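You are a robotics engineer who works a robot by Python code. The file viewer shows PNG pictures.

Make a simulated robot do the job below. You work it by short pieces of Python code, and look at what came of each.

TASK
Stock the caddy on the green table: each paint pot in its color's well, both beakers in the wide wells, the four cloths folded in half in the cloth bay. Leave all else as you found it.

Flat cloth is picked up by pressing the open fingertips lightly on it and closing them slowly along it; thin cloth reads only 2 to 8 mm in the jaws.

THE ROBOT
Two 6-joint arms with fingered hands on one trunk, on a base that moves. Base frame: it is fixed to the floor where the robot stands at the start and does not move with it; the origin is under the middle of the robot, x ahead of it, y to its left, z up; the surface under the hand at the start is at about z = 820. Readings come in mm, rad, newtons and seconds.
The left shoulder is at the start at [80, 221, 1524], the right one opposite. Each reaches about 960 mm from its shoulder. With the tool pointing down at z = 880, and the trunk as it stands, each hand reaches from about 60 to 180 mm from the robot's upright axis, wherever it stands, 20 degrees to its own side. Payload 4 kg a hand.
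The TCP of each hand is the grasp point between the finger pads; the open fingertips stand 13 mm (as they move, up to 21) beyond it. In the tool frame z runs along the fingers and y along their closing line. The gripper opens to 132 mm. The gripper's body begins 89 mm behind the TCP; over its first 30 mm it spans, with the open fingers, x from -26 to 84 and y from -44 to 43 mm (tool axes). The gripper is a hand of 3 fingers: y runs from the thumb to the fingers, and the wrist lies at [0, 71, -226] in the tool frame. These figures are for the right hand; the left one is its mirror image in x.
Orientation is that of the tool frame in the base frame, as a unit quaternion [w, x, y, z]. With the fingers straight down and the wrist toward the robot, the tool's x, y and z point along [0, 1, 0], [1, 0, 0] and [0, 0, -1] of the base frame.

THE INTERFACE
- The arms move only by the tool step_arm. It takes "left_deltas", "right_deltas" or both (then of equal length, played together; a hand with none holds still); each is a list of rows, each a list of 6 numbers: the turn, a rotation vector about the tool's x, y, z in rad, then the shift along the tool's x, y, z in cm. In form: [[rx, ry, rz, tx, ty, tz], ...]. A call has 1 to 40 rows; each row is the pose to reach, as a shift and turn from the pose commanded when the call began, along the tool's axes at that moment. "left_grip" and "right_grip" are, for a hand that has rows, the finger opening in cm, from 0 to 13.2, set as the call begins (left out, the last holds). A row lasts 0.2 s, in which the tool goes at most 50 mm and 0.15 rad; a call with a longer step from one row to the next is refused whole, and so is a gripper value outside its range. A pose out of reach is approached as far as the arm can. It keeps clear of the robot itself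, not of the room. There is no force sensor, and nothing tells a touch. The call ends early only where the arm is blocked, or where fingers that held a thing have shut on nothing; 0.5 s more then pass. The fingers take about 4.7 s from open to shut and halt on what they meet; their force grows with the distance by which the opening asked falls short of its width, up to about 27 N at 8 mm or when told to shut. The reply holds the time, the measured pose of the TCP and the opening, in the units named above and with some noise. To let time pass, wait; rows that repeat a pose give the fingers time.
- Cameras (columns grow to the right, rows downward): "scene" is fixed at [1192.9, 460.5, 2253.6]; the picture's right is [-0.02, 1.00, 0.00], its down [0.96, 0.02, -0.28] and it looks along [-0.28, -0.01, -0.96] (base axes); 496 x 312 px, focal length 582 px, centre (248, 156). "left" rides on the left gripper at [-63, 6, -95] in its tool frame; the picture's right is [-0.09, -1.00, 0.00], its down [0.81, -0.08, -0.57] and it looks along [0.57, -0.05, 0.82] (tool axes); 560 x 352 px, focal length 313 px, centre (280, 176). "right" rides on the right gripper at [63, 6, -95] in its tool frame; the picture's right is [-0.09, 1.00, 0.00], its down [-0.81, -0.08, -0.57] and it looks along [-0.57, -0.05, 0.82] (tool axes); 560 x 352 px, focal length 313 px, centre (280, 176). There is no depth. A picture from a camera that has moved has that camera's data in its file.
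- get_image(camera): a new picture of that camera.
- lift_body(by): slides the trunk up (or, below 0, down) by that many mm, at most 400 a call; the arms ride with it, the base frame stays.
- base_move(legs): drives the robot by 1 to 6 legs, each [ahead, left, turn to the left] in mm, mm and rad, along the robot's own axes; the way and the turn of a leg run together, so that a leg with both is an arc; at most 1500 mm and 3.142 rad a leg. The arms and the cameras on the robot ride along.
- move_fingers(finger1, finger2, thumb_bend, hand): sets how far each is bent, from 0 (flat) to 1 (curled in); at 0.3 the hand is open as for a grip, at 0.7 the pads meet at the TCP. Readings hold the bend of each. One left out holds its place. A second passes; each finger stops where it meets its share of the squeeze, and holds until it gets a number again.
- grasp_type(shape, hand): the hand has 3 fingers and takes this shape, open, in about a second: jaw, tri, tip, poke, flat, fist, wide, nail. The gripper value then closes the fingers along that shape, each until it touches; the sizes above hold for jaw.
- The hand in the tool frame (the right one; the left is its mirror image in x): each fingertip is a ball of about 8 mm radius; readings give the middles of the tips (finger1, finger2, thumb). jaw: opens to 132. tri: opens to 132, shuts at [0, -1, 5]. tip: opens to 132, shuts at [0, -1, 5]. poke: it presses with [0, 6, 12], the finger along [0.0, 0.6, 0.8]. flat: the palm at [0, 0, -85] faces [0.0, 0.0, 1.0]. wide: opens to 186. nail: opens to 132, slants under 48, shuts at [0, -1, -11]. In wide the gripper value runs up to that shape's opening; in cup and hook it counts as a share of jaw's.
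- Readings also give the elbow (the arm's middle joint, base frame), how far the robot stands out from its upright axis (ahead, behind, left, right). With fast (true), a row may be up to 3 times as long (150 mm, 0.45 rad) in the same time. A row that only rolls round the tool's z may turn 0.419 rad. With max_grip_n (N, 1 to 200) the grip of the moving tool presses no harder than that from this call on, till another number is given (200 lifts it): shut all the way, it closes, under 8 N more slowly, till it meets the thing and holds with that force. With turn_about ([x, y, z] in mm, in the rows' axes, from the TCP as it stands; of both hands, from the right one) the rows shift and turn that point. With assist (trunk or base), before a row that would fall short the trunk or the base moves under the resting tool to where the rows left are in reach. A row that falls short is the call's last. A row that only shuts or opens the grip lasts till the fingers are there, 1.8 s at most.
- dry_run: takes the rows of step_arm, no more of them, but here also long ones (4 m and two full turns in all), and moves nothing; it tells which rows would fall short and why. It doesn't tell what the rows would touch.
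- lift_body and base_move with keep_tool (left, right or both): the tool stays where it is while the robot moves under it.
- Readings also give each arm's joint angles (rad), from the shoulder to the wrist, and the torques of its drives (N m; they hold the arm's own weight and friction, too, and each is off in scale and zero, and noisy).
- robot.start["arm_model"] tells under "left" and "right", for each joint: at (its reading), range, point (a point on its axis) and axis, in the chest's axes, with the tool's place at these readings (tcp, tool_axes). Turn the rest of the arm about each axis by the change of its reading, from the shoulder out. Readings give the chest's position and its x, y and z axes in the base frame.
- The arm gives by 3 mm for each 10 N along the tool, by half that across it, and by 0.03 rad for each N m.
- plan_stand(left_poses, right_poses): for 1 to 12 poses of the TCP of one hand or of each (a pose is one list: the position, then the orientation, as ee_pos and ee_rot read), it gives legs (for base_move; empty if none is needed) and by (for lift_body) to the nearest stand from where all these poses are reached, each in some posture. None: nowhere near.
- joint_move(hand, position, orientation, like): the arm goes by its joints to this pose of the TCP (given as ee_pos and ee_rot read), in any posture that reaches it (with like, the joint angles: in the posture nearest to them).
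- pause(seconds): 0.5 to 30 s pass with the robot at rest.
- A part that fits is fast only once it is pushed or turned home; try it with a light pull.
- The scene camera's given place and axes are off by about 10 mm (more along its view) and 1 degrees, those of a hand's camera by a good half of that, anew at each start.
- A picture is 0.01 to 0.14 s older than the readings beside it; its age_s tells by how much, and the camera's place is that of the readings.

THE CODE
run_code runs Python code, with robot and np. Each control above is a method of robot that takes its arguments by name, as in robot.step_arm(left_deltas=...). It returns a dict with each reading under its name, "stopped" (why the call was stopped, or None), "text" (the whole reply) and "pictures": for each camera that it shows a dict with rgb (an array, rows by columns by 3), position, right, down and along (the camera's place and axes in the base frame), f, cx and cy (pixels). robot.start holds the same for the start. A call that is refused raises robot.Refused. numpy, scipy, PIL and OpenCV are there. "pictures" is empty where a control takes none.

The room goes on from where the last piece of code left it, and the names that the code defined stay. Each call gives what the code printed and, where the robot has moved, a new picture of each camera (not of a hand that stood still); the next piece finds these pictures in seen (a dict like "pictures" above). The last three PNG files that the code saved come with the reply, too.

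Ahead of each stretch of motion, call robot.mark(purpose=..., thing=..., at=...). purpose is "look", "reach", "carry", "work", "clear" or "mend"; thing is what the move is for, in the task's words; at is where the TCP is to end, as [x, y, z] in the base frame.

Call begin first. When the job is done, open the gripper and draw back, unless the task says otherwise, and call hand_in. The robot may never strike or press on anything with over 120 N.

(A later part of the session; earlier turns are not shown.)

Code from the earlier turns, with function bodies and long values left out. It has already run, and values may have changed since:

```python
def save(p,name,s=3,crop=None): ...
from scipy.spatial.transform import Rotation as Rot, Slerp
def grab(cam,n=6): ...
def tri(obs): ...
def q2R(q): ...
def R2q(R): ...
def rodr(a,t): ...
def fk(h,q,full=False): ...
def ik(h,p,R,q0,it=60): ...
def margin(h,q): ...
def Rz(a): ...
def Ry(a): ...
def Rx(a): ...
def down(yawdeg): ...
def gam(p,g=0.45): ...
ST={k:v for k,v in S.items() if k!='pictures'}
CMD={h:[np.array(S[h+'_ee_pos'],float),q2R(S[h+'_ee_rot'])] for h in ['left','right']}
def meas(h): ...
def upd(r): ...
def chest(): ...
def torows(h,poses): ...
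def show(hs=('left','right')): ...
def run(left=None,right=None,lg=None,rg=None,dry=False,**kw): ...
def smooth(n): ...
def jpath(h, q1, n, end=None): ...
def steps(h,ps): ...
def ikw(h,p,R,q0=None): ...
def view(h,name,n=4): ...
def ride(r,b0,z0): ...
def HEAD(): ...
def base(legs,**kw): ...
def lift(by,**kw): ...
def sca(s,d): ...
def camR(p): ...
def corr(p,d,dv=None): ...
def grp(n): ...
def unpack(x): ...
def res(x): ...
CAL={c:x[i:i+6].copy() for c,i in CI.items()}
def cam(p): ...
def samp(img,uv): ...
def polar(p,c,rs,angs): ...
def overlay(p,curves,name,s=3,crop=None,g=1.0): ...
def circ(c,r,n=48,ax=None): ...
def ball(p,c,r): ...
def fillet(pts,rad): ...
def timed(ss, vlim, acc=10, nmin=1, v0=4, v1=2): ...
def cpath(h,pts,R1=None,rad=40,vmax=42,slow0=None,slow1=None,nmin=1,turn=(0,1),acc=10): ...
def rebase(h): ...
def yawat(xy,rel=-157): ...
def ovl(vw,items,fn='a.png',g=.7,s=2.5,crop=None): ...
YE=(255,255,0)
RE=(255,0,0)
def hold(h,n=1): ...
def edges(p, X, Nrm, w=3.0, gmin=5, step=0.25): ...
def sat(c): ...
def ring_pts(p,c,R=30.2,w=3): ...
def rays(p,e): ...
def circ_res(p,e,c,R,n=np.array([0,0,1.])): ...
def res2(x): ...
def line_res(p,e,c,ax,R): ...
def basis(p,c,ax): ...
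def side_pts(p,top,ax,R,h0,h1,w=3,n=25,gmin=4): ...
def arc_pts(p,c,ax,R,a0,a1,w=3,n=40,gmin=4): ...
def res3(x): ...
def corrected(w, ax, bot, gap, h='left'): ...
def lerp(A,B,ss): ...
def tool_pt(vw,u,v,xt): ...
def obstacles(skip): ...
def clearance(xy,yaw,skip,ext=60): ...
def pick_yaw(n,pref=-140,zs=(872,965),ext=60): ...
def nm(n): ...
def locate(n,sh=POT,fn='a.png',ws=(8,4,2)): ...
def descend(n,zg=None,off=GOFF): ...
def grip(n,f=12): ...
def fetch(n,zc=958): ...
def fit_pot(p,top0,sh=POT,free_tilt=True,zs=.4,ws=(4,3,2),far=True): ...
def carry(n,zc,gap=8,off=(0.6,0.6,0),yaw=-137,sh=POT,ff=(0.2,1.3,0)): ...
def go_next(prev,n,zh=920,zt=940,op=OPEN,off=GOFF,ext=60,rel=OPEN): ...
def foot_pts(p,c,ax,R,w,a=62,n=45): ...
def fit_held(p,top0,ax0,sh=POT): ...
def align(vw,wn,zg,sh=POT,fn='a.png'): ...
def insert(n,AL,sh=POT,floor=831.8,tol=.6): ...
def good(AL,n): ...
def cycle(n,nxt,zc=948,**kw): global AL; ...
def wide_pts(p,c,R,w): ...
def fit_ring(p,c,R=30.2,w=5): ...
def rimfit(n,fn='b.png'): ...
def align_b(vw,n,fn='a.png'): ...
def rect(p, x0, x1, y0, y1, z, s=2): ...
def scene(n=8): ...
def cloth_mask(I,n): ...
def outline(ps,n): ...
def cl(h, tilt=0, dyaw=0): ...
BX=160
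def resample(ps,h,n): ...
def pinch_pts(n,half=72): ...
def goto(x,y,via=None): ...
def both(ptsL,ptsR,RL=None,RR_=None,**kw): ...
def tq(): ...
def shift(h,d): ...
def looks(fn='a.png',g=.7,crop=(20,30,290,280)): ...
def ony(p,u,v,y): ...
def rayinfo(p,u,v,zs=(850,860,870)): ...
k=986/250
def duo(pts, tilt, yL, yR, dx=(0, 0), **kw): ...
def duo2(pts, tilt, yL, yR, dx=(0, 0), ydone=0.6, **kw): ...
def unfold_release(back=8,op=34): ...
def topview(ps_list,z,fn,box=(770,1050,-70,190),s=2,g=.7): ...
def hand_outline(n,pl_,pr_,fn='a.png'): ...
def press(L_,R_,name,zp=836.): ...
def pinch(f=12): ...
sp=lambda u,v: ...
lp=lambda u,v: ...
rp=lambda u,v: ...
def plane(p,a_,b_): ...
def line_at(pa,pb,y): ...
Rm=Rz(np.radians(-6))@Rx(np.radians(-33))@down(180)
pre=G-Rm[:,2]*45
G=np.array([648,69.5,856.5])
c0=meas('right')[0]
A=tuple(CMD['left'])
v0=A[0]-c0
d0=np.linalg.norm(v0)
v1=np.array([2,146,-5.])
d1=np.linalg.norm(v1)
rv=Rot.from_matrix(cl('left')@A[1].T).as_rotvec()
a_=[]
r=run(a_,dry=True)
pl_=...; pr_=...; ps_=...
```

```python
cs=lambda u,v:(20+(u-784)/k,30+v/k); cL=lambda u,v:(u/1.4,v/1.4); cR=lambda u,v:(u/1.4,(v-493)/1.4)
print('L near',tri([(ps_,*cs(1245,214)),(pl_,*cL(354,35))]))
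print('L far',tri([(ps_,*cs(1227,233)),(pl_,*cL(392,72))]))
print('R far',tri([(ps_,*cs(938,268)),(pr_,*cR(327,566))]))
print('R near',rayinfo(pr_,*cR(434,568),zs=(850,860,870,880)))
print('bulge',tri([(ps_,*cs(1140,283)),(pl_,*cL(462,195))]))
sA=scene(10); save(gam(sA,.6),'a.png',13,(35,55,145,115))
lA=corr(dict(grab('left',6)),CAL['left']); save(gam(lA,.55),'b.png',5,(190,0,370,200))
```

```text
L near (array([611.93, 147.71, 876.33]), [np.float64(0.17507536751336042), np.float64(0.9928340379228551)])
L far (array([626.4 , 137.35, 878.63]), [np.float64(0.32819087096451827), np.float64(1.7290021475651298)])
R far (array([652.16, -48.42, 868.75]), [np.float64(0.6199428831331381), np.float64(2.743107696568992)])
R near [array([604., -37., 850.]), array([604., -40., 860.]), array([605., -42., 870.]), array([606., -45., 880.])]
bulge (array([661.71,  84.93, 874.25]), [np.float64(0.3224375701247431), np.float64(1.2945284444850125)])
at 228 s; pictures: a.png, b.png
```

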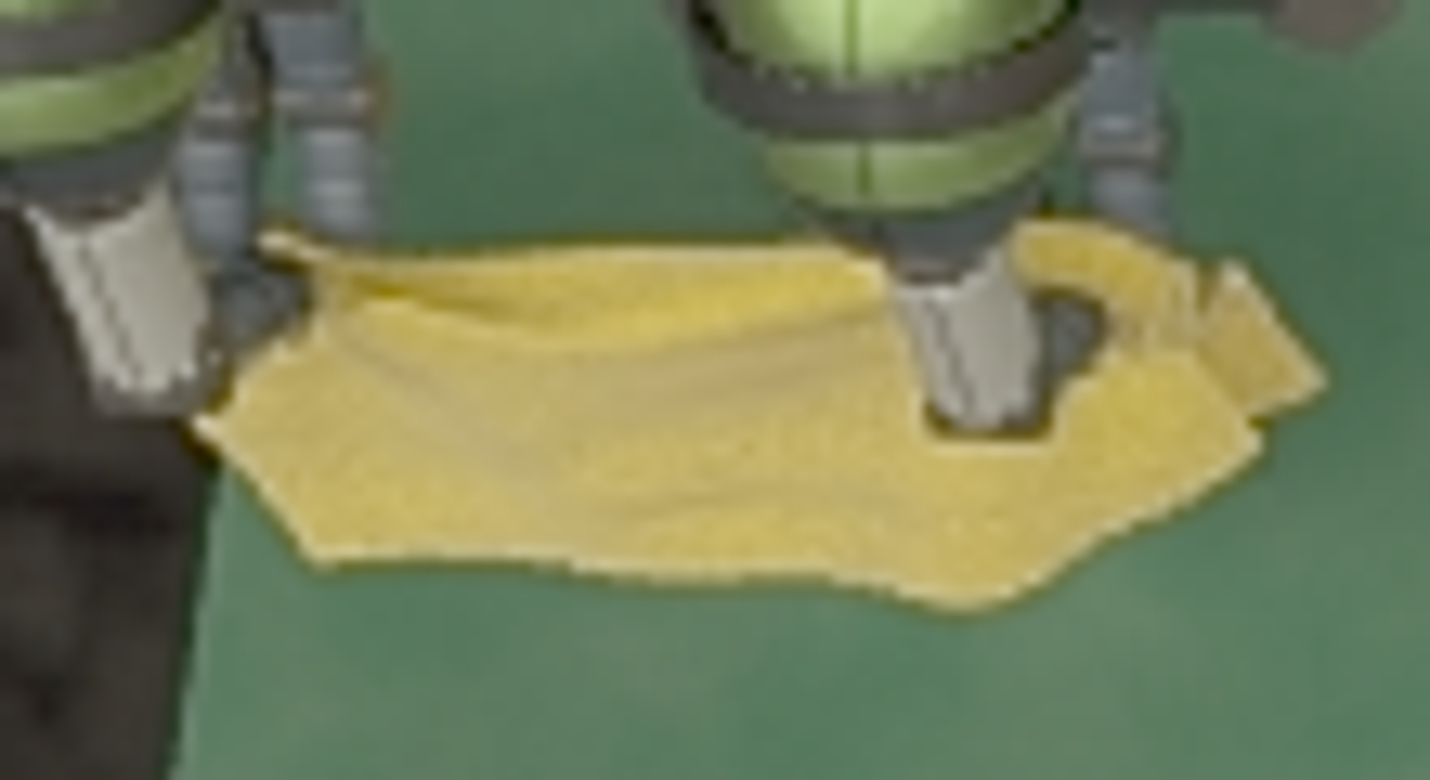

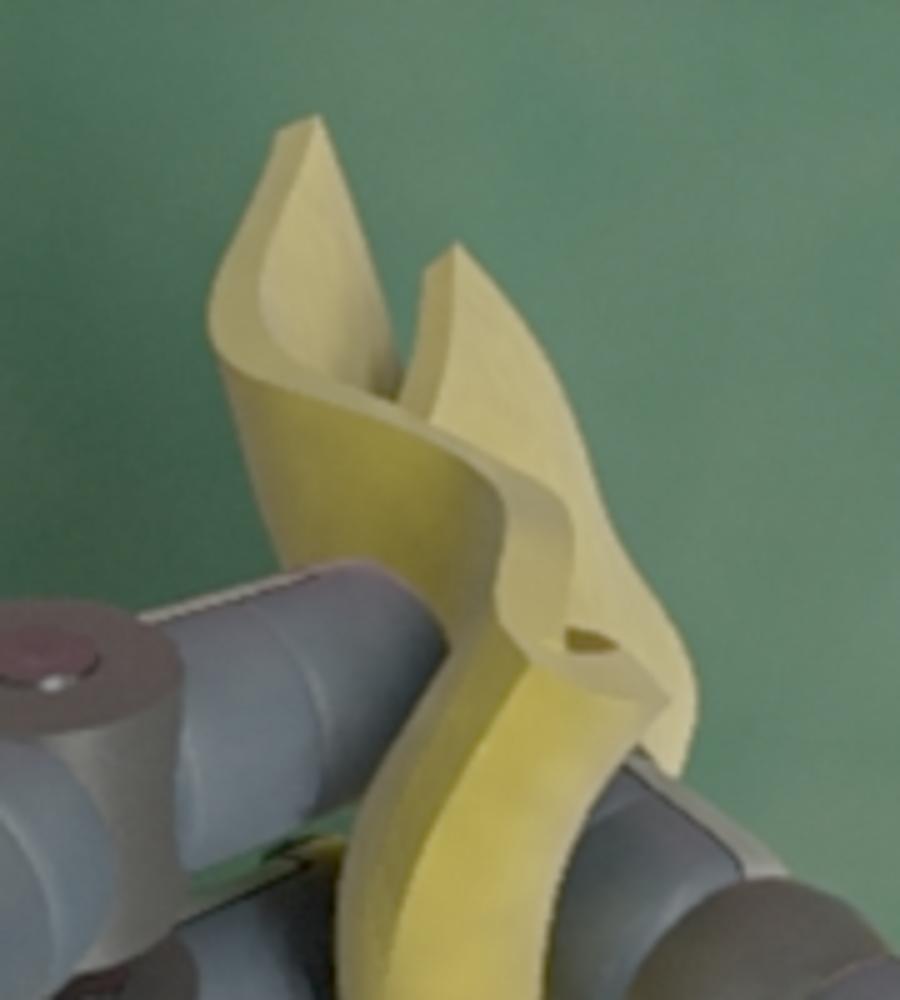

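```python
def duo3(pts,tilt,yL,yR,dx=(0,0),dz=(0,0),ydone=.6,**kw):
    sL,sR=CMD['left'][0].copy(),CMD['right'][0].copy(); m0=(sL+sR)/2
    a_,b_=duo2(pts,tilt,yL,yR,dx,ydone,**kw); n=len(a_)
    return [(p+[0,0,dz[0]*(i+1)/n],R) for i,(p,R) in enumerate(a_)],[(p+[0,0,dz[1]*(i+1)/n],R) for i,(p,R) in enumerate(b_)]
rebase('left'); rebase('right'); YL,YR=128.5,-17.5
a_,b_=duo3([(700,990),(966,990),(966,945)],15,YL,YR,dx=(4,-3),dz=(-3,3),rad=[(40,40),(45,30)],vmax=28,acc=6,slow1=(15,8),turn=(0,.45))
robot.mark(purpose='carry',thing='yellow cloth',at=[880.,YL,864.])
run(a_,b_); show(); print(ST['left_fingertips'],ST['right_fingertips'])
pl_,pr_,ps_=looks()
```

```text
left pos [970.1 127.6 941.3] err [ 0.1 -0.9 -0.7] roterr(mrad) [ 1.  4. -6.] open 0.0 q [-0.27  0.75  1.17 -0.25 -0.99 -2.85]
right pos [963.7 -21.  948.9] err [ 0.7 -3.5  0.9] roterr(mrad) [ 1. -2. -6.] open 5.9 q [-0.21  0.71  1.27 -0.22 -1.04 -2.9 ]
t 232.4 base [159.7, 66.9, 0.006] chest [168.9, 65.8, 1308.6]
[[-12.2, 6.8, 6.0], [12.3, 5.4, 7.0], [-0.2, -9.1, 4.8]] [[11.5, 1.6, 3.7], [-11.6, 3.1, 3.3], [0.2, -14.4, 3.2]]
at 233 s; pictures: scene, right, left, a.png
```

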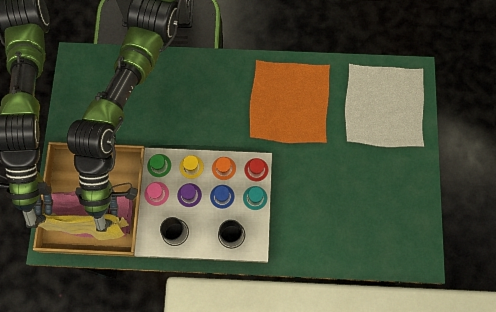

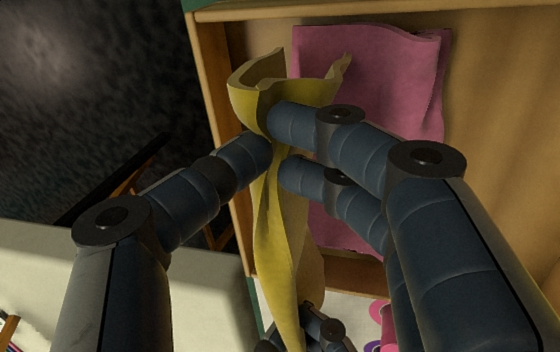

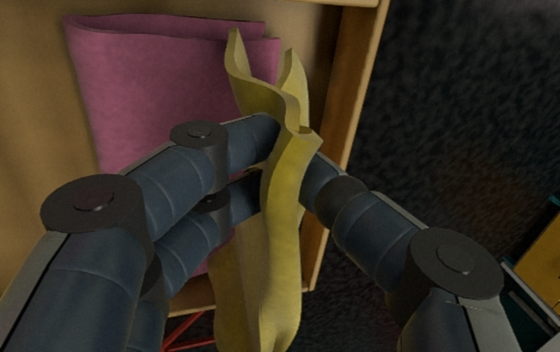

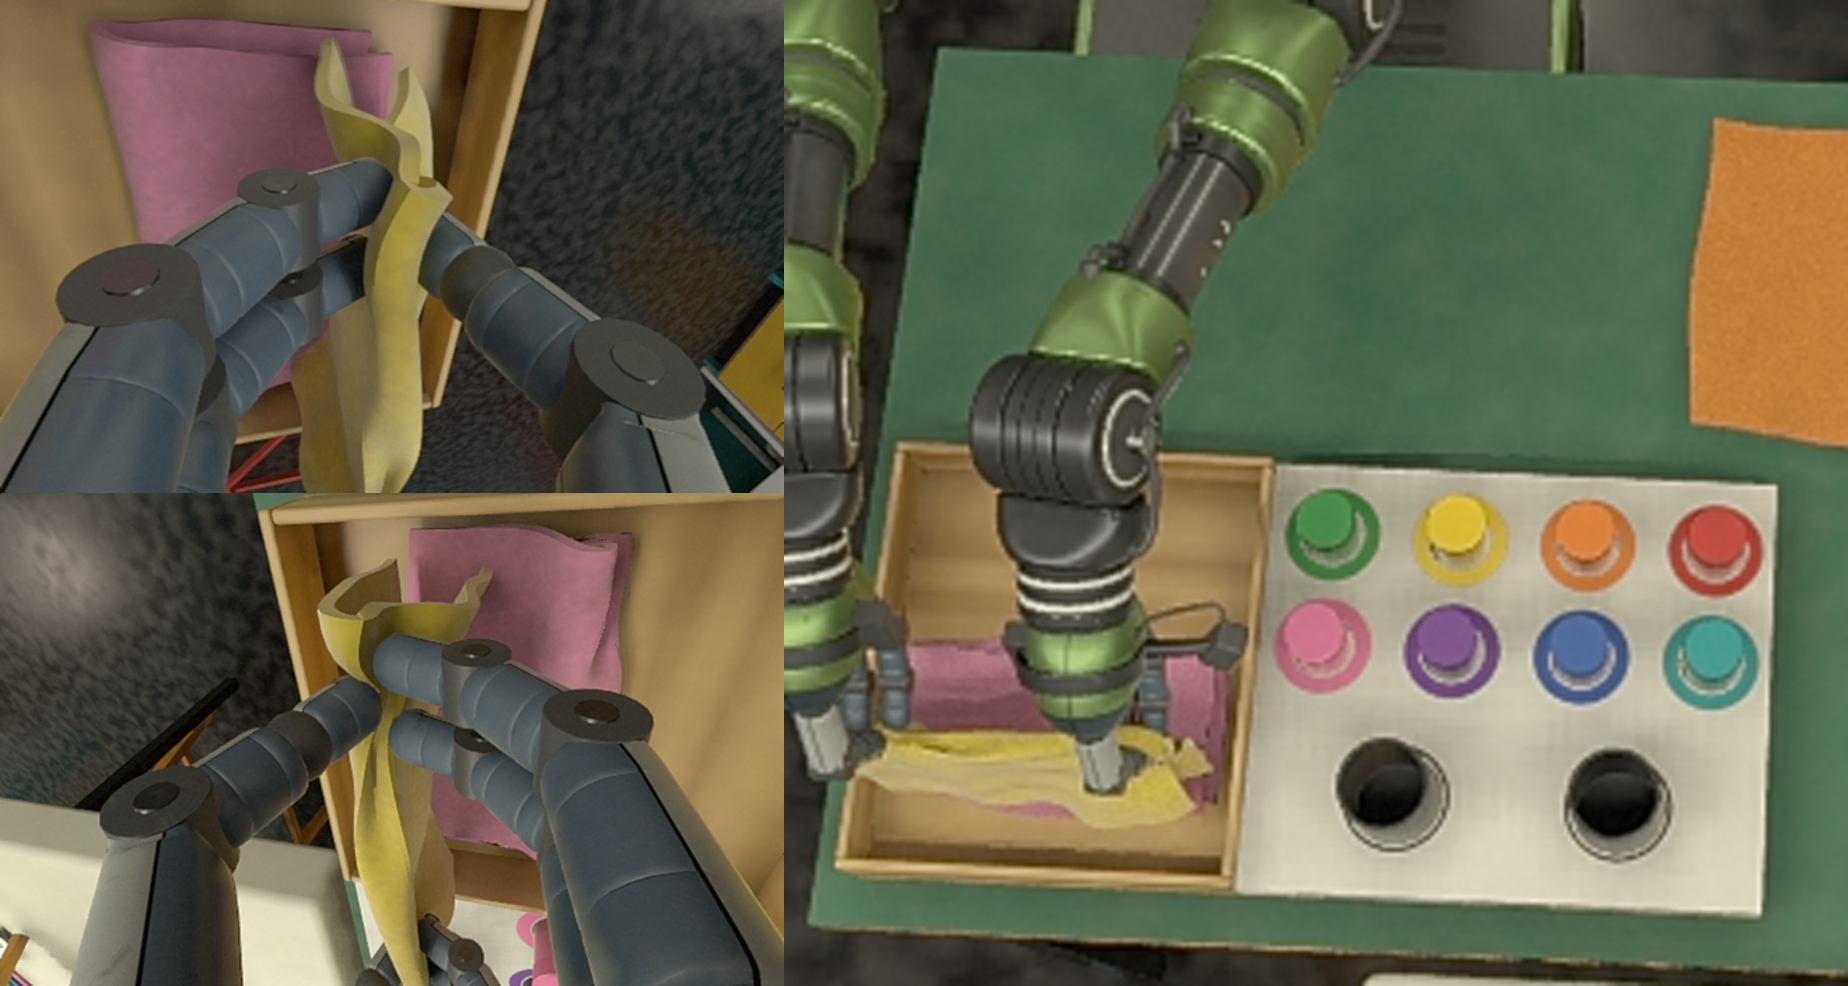

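```python
rebase('left'); rebase('right')
a_,b_=duo3([(966,933),(950,926),(933,916),(908,896),(887,877),(876,865)],28,128.0,-18,dx=(5,-5),dz=(-2,2),rad=8,vmax=11,acc=4,turn=(0,.9))
robot.mark(purpose='work',thing='yellow cloth',at=[881.,128.,863.])
run(a_,b_); show(); tq()
pl_,pr_,ps_=looks()
```

```text
left pos [881.2 128.6 863.3] err [0.2 0.6 0.3] roterr(mrad) [ 4.  0. -3.] open 0.0 q [-0.34  0.33  1.54 -0.45 -0.75 -2.68]
right pos [870.8 -17.2 867.1] err [-0.2  0.8  0.1] roterr(mrad) [  5.  -3. -10.] open 5.7 q [-0.29  0.27  1.63 -0.41 -0.77 -2.72]
t 235.8 base [159.7, 66.9, 0.006] chest [167.5, 65.8, 1308.7]
tq L 16.24 9.18 0.99 R 11.15 9.97 1.24
at 236 s; pictures: scene, right, left, a.png
```

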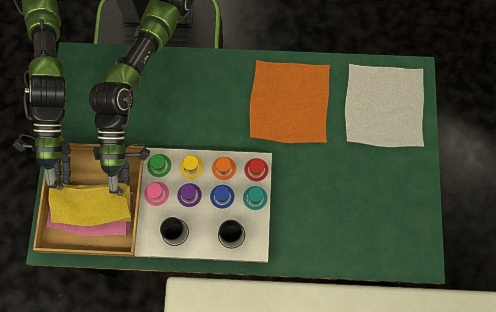

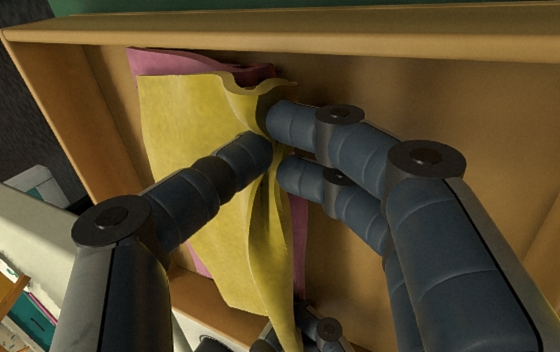

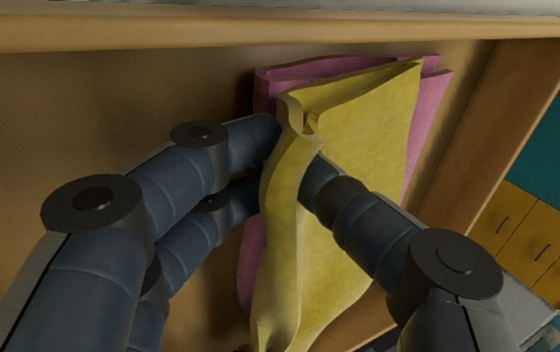

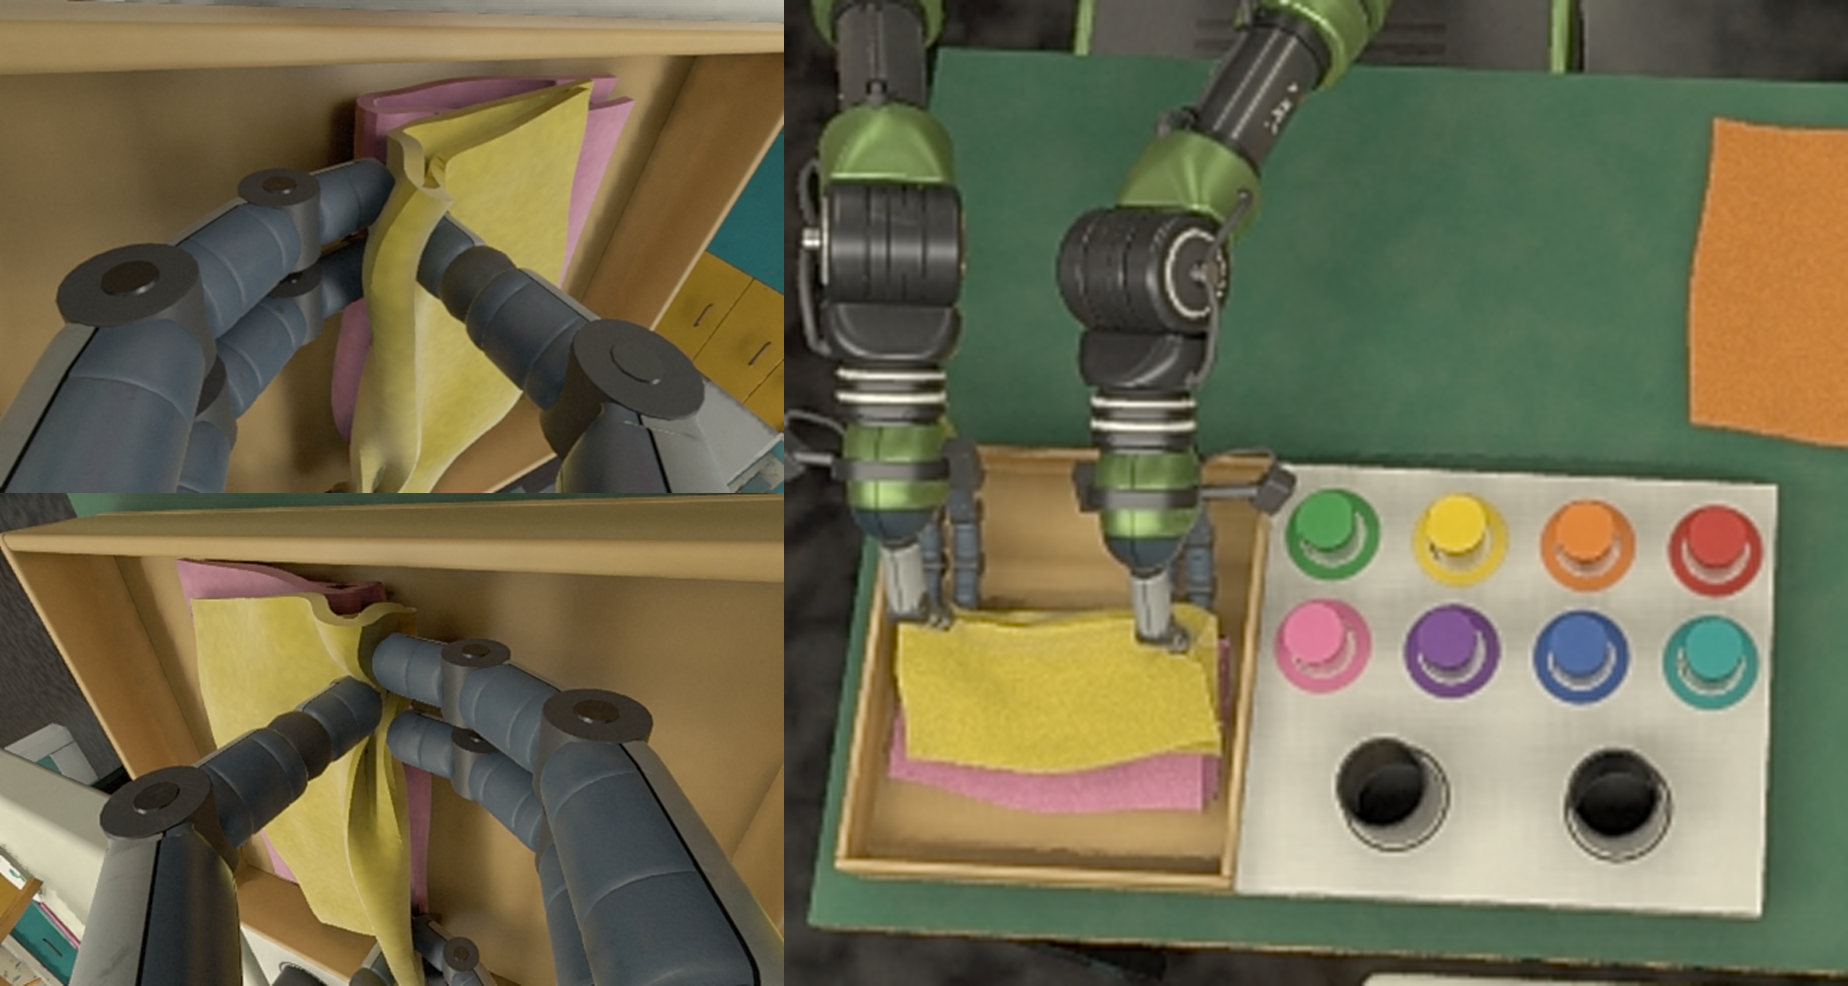

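```python
def release(back=6,sink=5,op=34,up=4):
    robot.mark(purpose='work',thing='cloth',at=[float(v) for v in CMD['left'][0]+[-back,0,-sink]])
    run([shift('left',[-back*f,0,-sink*f]) for f in (.55,1)],[shift('right',[-back*f,0,-sink*f]) for f in (.55,1)])
    robot.mark(purpose='clear',thing='cloth',at=[float(v) for v in CMD['left'][0]+[-60,0,75]])
    run([shift('left',[-1*f,0,up*f]) for f in (.2,.5,.8,1,1)],[shift('right',[-1*f,0,up*f]) for f in (.2,.5,.8,1,1)],lg=op,rg=op)
    print(ST['left_opening'],ST['right_opening'])
release(5,4,op=45)
x0=(CMD['left'][0][0]+CMD['right'][0][0])/2
a_,b_=duo3([(x0-20,905),(x0-65,940)],18,128,-16,rad=15,vmax=22,slow0=(20,9),turn=(.3,1))
run(a_,b_); show()
pl_,pr_,ps_=looks(); topview([pl_,pr_,ps_],845,'b.png')
```

```text
45.1 44.2
left pos [805.2 128.4 940.1] err [0.2 0.4 0.1] roterr(mrad) [-2.  2. -5.] open 45.1 q [-0.36  0.32  1.88 -0.31 -1.23 -2.84]
right pos [804.8 -14.7 938.8] err [-0.2  1.3 -1.2] roterr(mrad) [  3.  -2. -12.] open 44.4 q [-0.32  0.29  1.92 -0.3  -1.23 -2.85]
t 240.7 base [159.7, 66.9, 0.006] chest [167.6, 65.8, 1308.6]
at 241 s; pictures: scene, right, left, a.png, b.png
```

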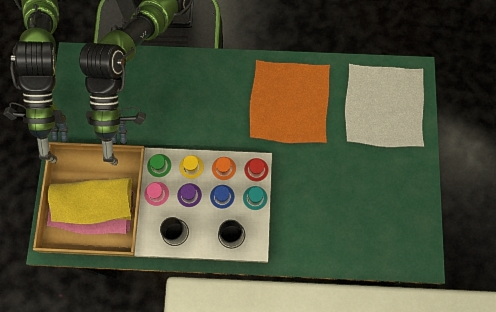

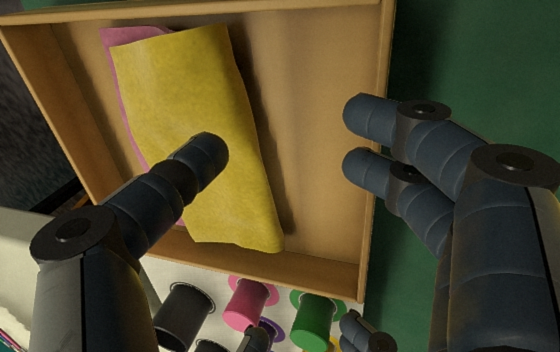

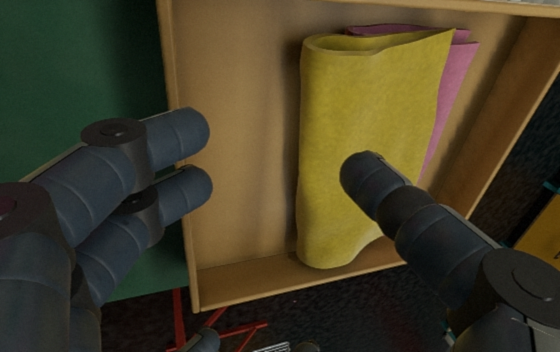

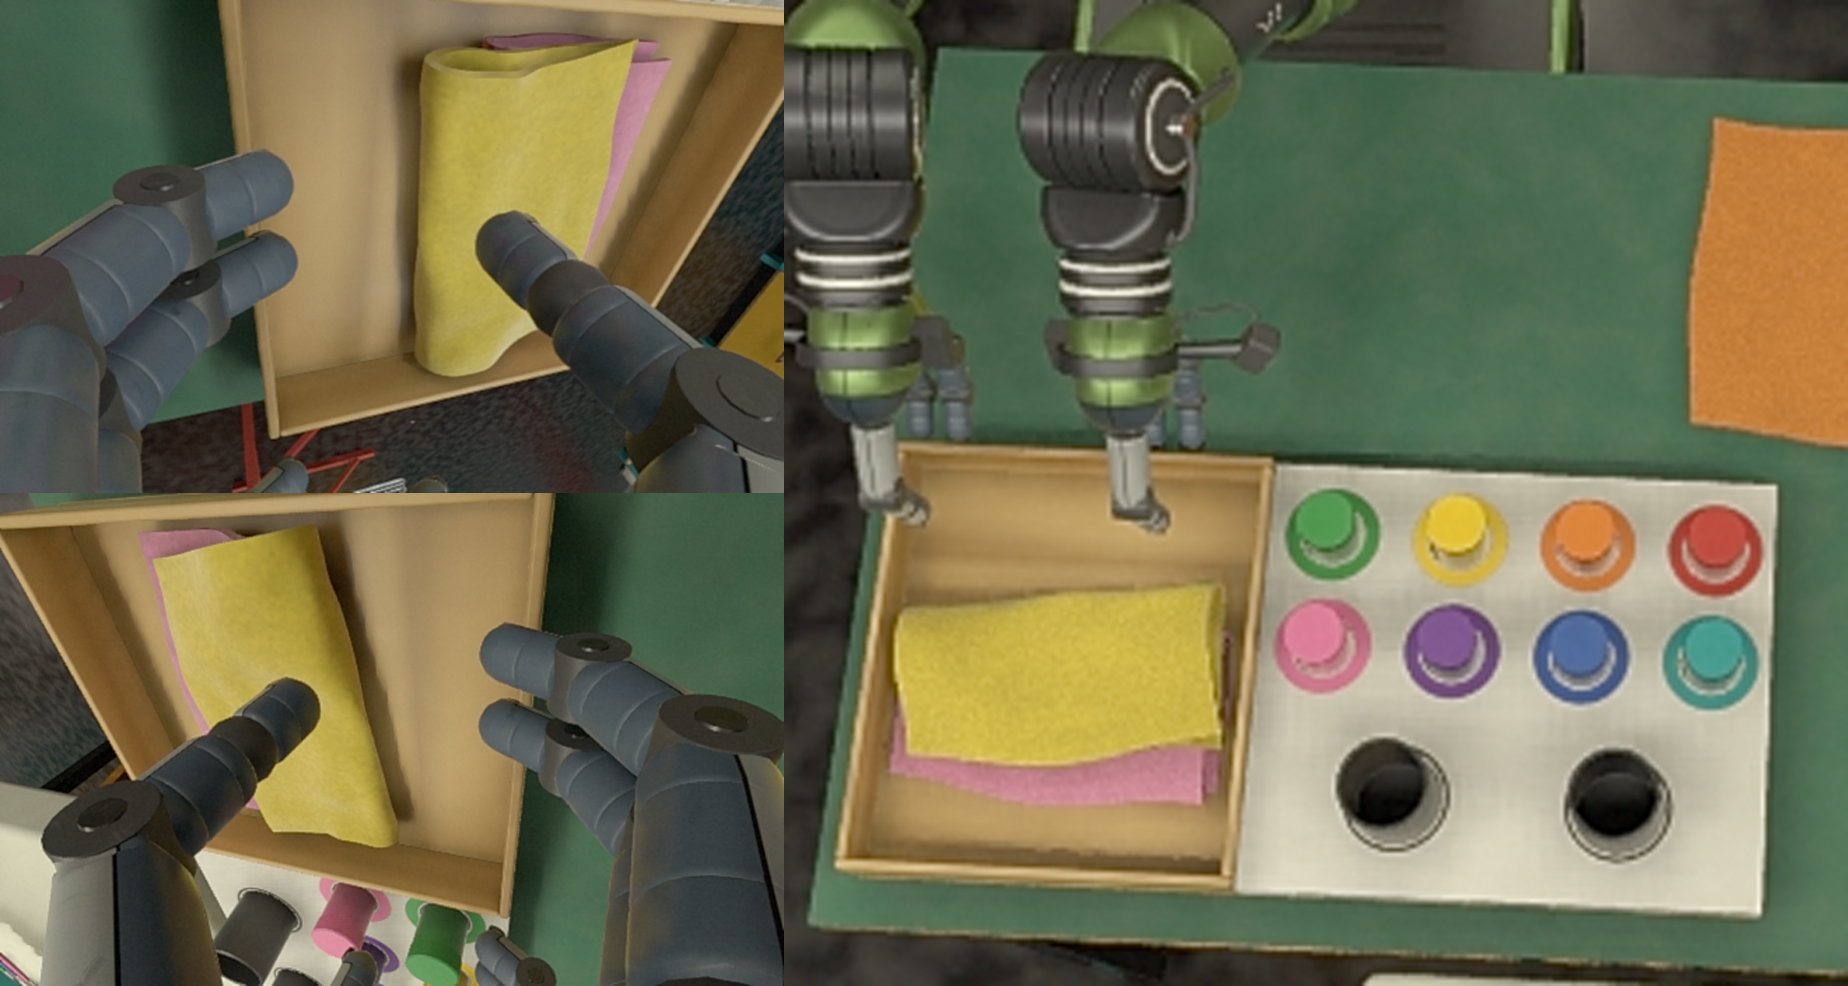

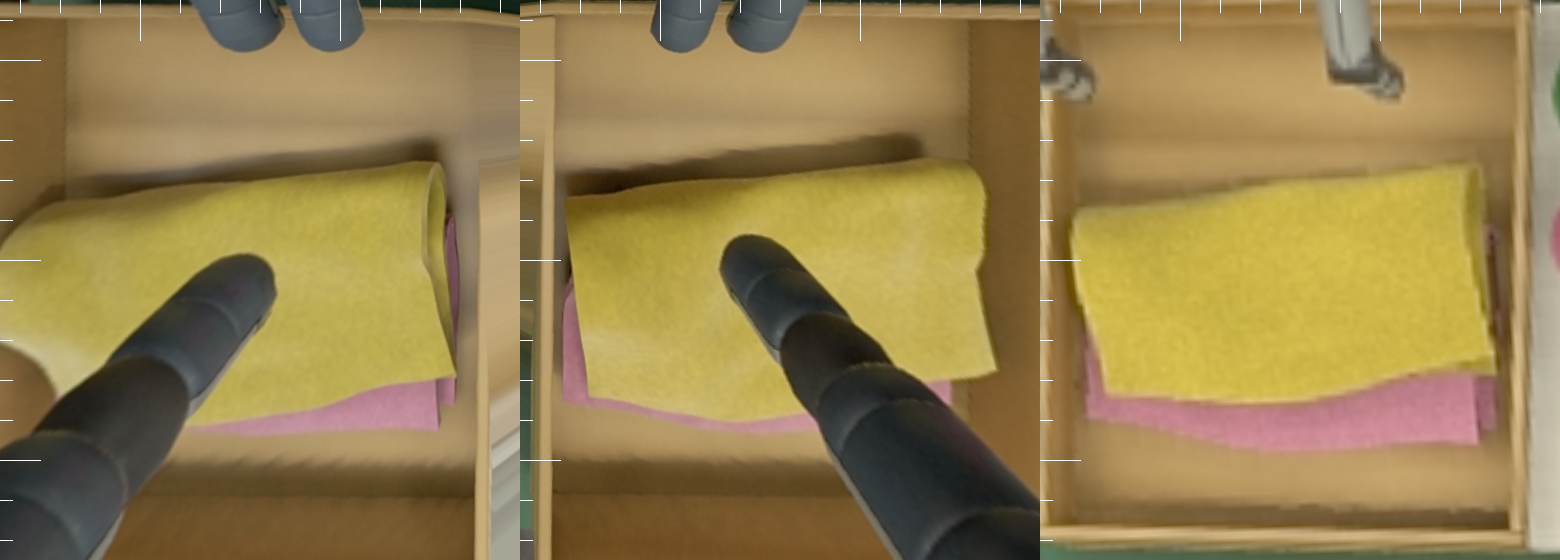

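```python
print('Y L hem',tri([(ps_,*cs(1220,748)),(pl_,*cL(638,41)),(pr_,*cR(271,831))]))
print('Y R hem',tri([(ps_,*cs(909,752)),(pr_,*cR(154,558))]))
print('P L top hem',tri([(ps_,*cs(1203,803)),(pl_,*cL(670,59))]),'bottom',tri([(ps_,*cs(1218,793)),(pl_,*cL(657,43))]))
print('P R hem',tri([(ps_,*cs(891,772)),(pr_,*cR(140,533))]))
print('Y L fold',tri([(pl_,*cL(424,60)),(pr_,*cR(398,838))]),'Y L crest',tri([(pl_,*cL(470,76)),(pr_,*cR(372,847))]))
print('Y R fold',tri([(pl_,*cL(418,362)),(pr_,*cR(316,526))]),'Y R crest',tri([(pl_,*cL(462,376)),(pr_,*cR(275,531))]))
save(gam(pl_,.6),'a.png',6,(280,0,500,110)); save(gam(pr_,.6),'b.png',6,(80,0,260,110)); save(gam(pr_,.6),'c.png',6,(150,180,320,280))
```

```text
Y L hem (array([954.57, 159.31, 849.46]), [np.float64(1.280426904204567), np.float64(1.8094741118989512), np.float64(3.0705004944800702)])
Y R hem (array([966.03, -36.07, 845.49]), [np.float64(0.13892434623492037), np.float64(0.5282063573807501)])
P L top hem (array([990.34, 148.47, 839.09]), [np.float64(0.02219773187250757), np.float64(0.08312479861031702)]) bottom (array([983.03, 155.46, 833.81]), [np.float64(0.23630570210338217), np.float64(0.9061975794681991)])
P R hem (array([977.47, -47.66, 837.8 ]), [np.float64(0.16861080639543535), np.float64(0.6519309613656755)])
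Y L fold (array([850.32, 148.14, 845.49]), [np.float64(0.7812422161731668), np.float64(0.4686785077602764)]) Y L crest (array([864.43, 145.77, 859.25]), [np.float64(1.7807282739260093), np.float64(1.0643950523514307)])
Y R fold (array([871.13, -47.03, 845.83]), [np.float64(2.642779987597025), np.float64(4.099130430574302)]) Y R crest (array([890.49, -47.2 , 860.57]), [np.float64(9.682331099940708), np.float64(14.986032776367578)])
at 241 s; pictures: a.png, b.png, c.png
```

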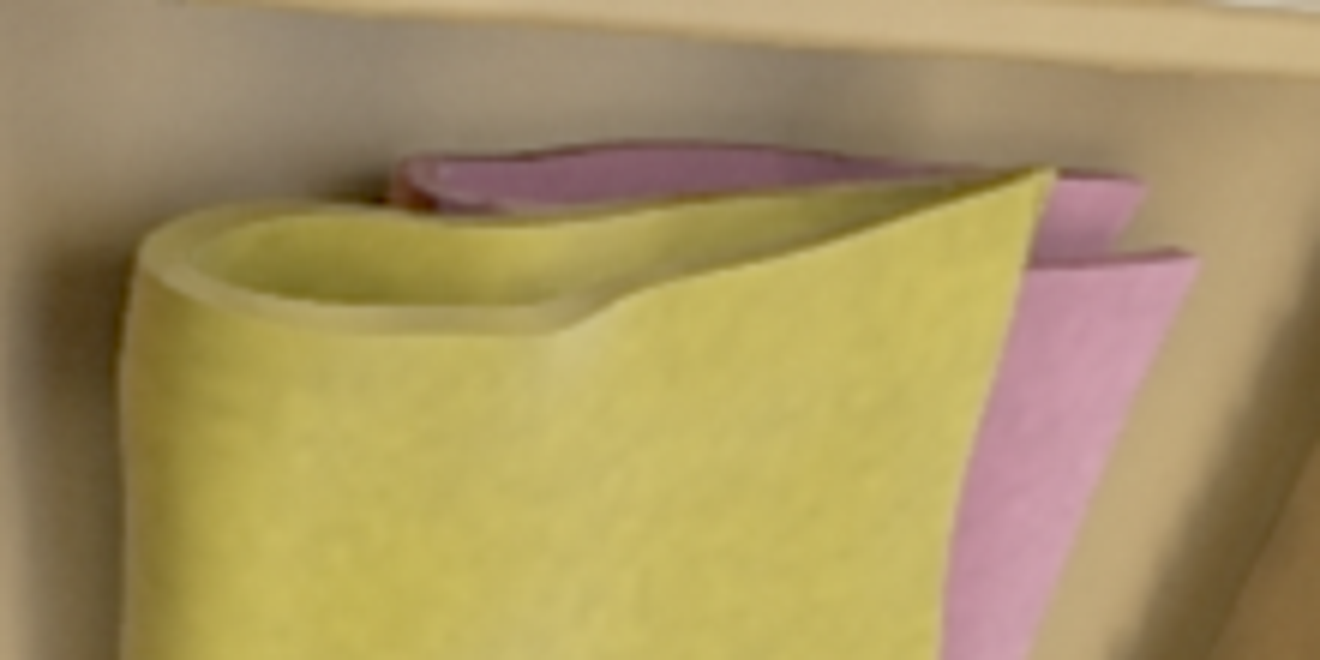

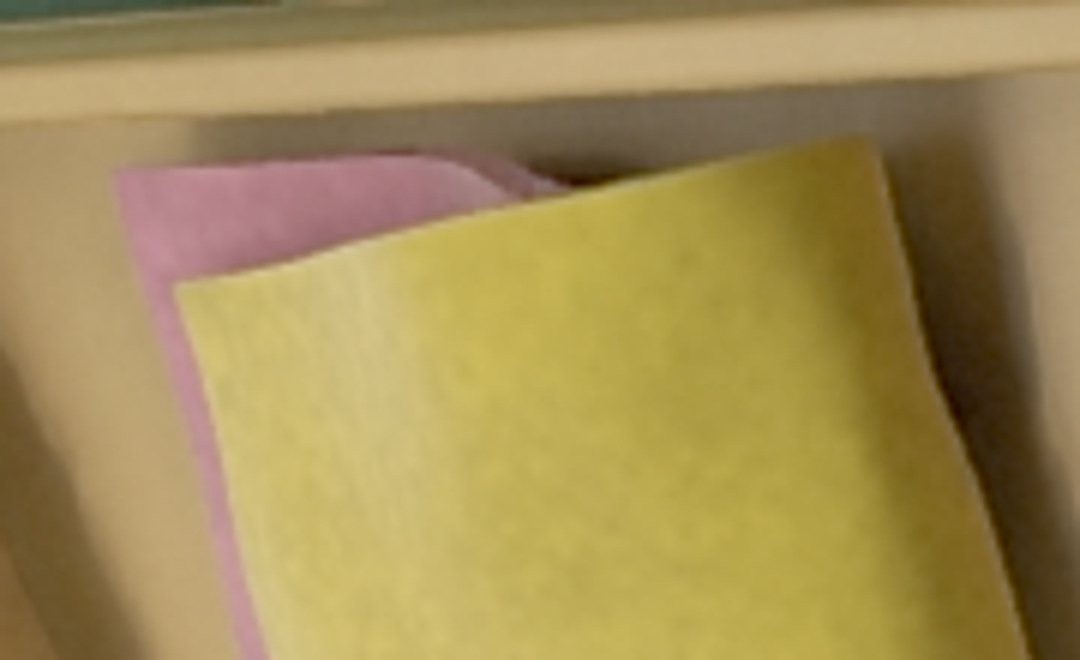

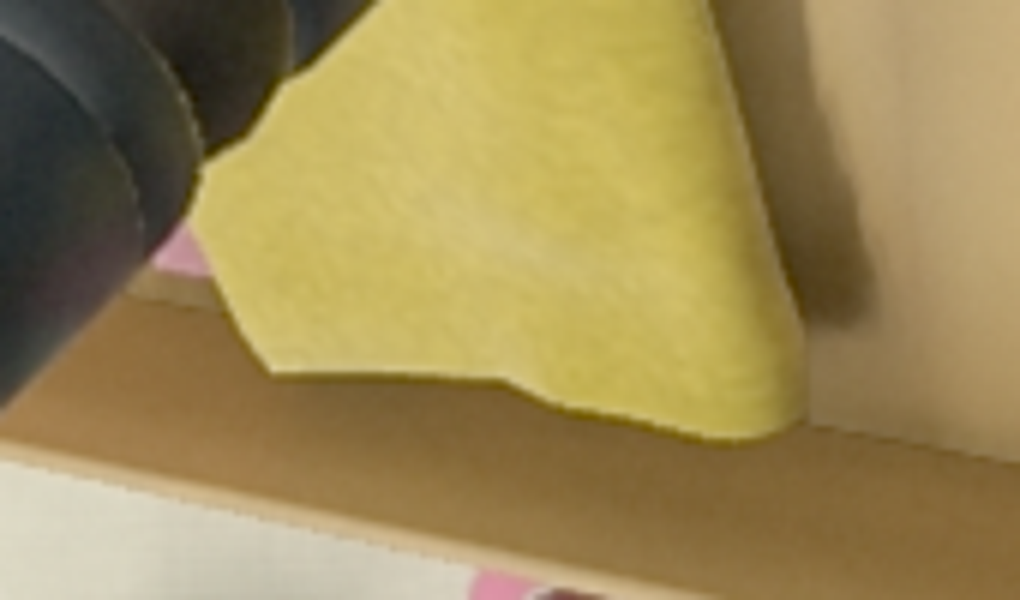

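```python
TP=-1.5
def to_cloth(n):
    PP,yc=pinch_pts(n); b_=np.array(ST['robot x, y, heading']); rebase('left'); rebase('right')
    xm=(PP['left'][0]+PP['right'][0])/2+1+(b_[0]-BX); dxx=(PP['left'][0]-PP['right'][0])/2; ym=b_[1]+1
    a_,c_=duo3([(730,935),(xm,905)],TP,ym+72,ym-72,dx=(dxx,-dxx),rad=50,vmax=35,turn=(0,.95))
    robot.mark(purpose='reach',thing=n+' cloth',at=[float(PP['left'][0]),float(PP['left'][1]),835.])
    run(a_,c_,lg=42,rg=42)
    goto(BX,yc+ (yc-b_[1])*0.01); show()
to_cloth('orange')
pl_,pr_,ps_=looks('b.png',crop=(20,30,440,280)); hand_outline('orange',pl_,pr_); print(pinch_pts('orange'))
```

```text
left pos [628.2 623.1 905.3] err [-4.22  2.78  0.4 ] roterr(mrad) [ 1. -2. -3.] open 41.6 q [-0.44  0.08  2.21 -0.26 -1.65 -2.82]
right pos [623.5 480.4 905. ] err [-3.84  4.06  0.1 ] roterr(mrad) [  1.  -2. -15.] open 42.5 q [-0.45  0.07  2.22 -0.29 -1.67 -2.79]
t 246.0 base [164.5, 548.4, 0.005] chest [167.1, 548.9, 1308.6]
({'left': array([626.75, 613.75]), 'right': array([622.  , 469.75])}, np.float64(541.75))
at 246 s; pictures: scene, right, left, a.png
```

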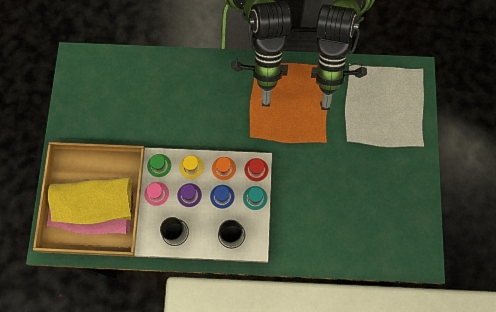

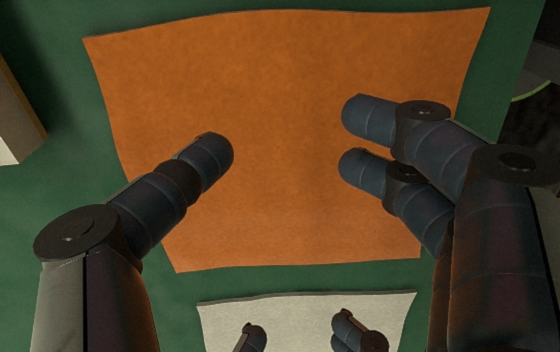

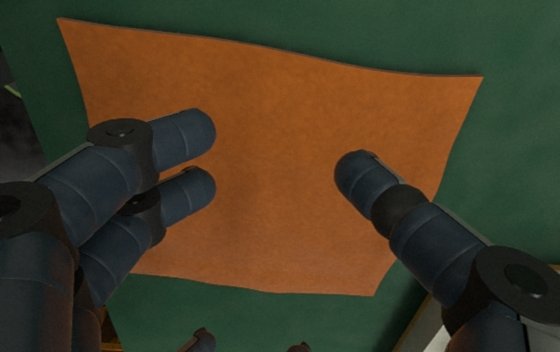

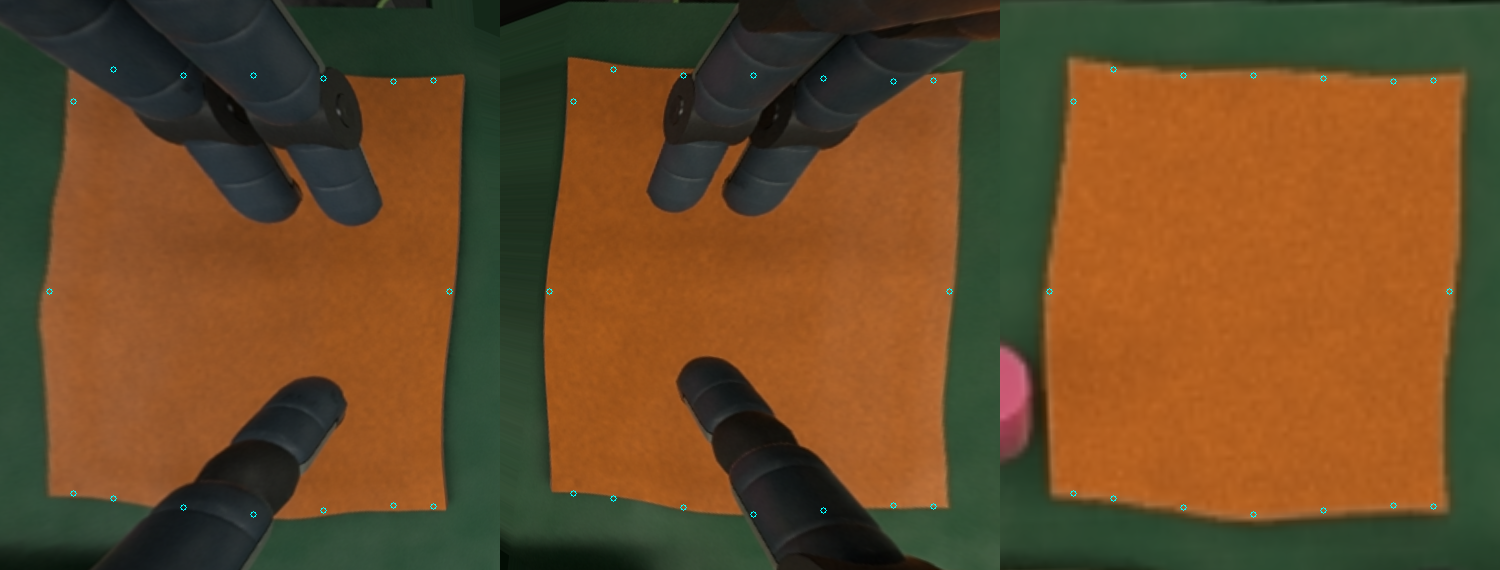

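```python
def resync():
    for h in ('left','right'): CMD[h]=[meas(h)[0].copy(),meas(h)[1]]
def press(L_,R_,name,zp=836.):
    resync()
    a_,b_=both([np.r_[L_,868],np.r_[L_,zp]],[np.r_[R_,868],np.r_[R_,zp]],cl('left',TP),cl('right',TP),rad=10,slow1=(10,5),turn=(0,.6))
    robot.mark(purpose='reach',thing=name+' cloth',at=[float(L_[0]),float(L_[1]),zp])
    run(a_,b_); show(); tq(); print(ST['left_fingertips'],ST['right_fingertips'])
def pinch(f=20,dz=-.7):
    run([shift('left',[0,0,dz])]*9,[shift('right',[0,0,dz])]*9,lg=0,rg=0,max_grip_n=f); show(); print(ST['left_fingertips'],ST['right_fingertips'])
press(np.array([628.5,613.5]),np.array([622.3,469.5]),'orange',834.8)
if min(meas(h)[0][2]-CMD[h][0][2] for h in CMD)>0.5: pinch()
pl_,pr_,ps_=looks(crop=(200,30,440,200))
save(gam(pl_,.6),'b.png',5,(190,70,390,230)); save(gam(pr_,.6),'c.png',5,(190,60,390,220))
```

```text
left pos [628.6 614.4 837. ] err [0.1 0.9 2.2] roterr(mrad) [ 0. -6.  0.] open 41.8 q [-0.47 -0.    2.07 -0.28 -1.45 -2.74]
right pos [622.  471.  836.8] err [-0.3  1.5  2. ] roterr(mrad) [ 0. -1.  3.] open 42.7 q [-0.42 -0.04  2.12 -0.26 -1.45 -2.77]
t 247.9 base [164.6, 548.5, 0.005] chest [166.0, 550.7, 1308.9]
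tq L 7.21 6.15 0.17 R 3.64 7.13 0.31
[[-12.5, 29.6, 5.3], [11.9, 28.9, 5.0], [-0.2, -30.0, 5.0]] [[11.6, 29.2, 5.4], [-11.3, 29.7, 5.0], [-0.4, -29.5, 3.6]]
left pos [628.2 614.4 835.6] err [-0.3  0.9  1.5] roterr(mrad) [ 0. -1.  3.] open 9.0 q [-0.47 -0.    2.07 -0.28 -1.45 -2.74]
right pos [621.3 471.1 835.6] err [-1.   1.6  1.5] roterr(mrad) [1. 1. 3.] open 7.7 q [-0.42 -0.04  2.12 -0.26 -1.45 -2.77]
t 252.0 base [164.5, 548.5, 0.005] chest [165.8, 550.7, 1308.7]
[[-12.1, -2.8, 3.2], [12.2, -3.7, 3.2], [0.3, -20.6, 1.6]] [[12.0, 0.9, 2.4], [-11.6, -0.8, 3.8], [0.2, -15.9, 1.7]]
at 252 s; pictures: scene, right, left, b.png, c.png
```

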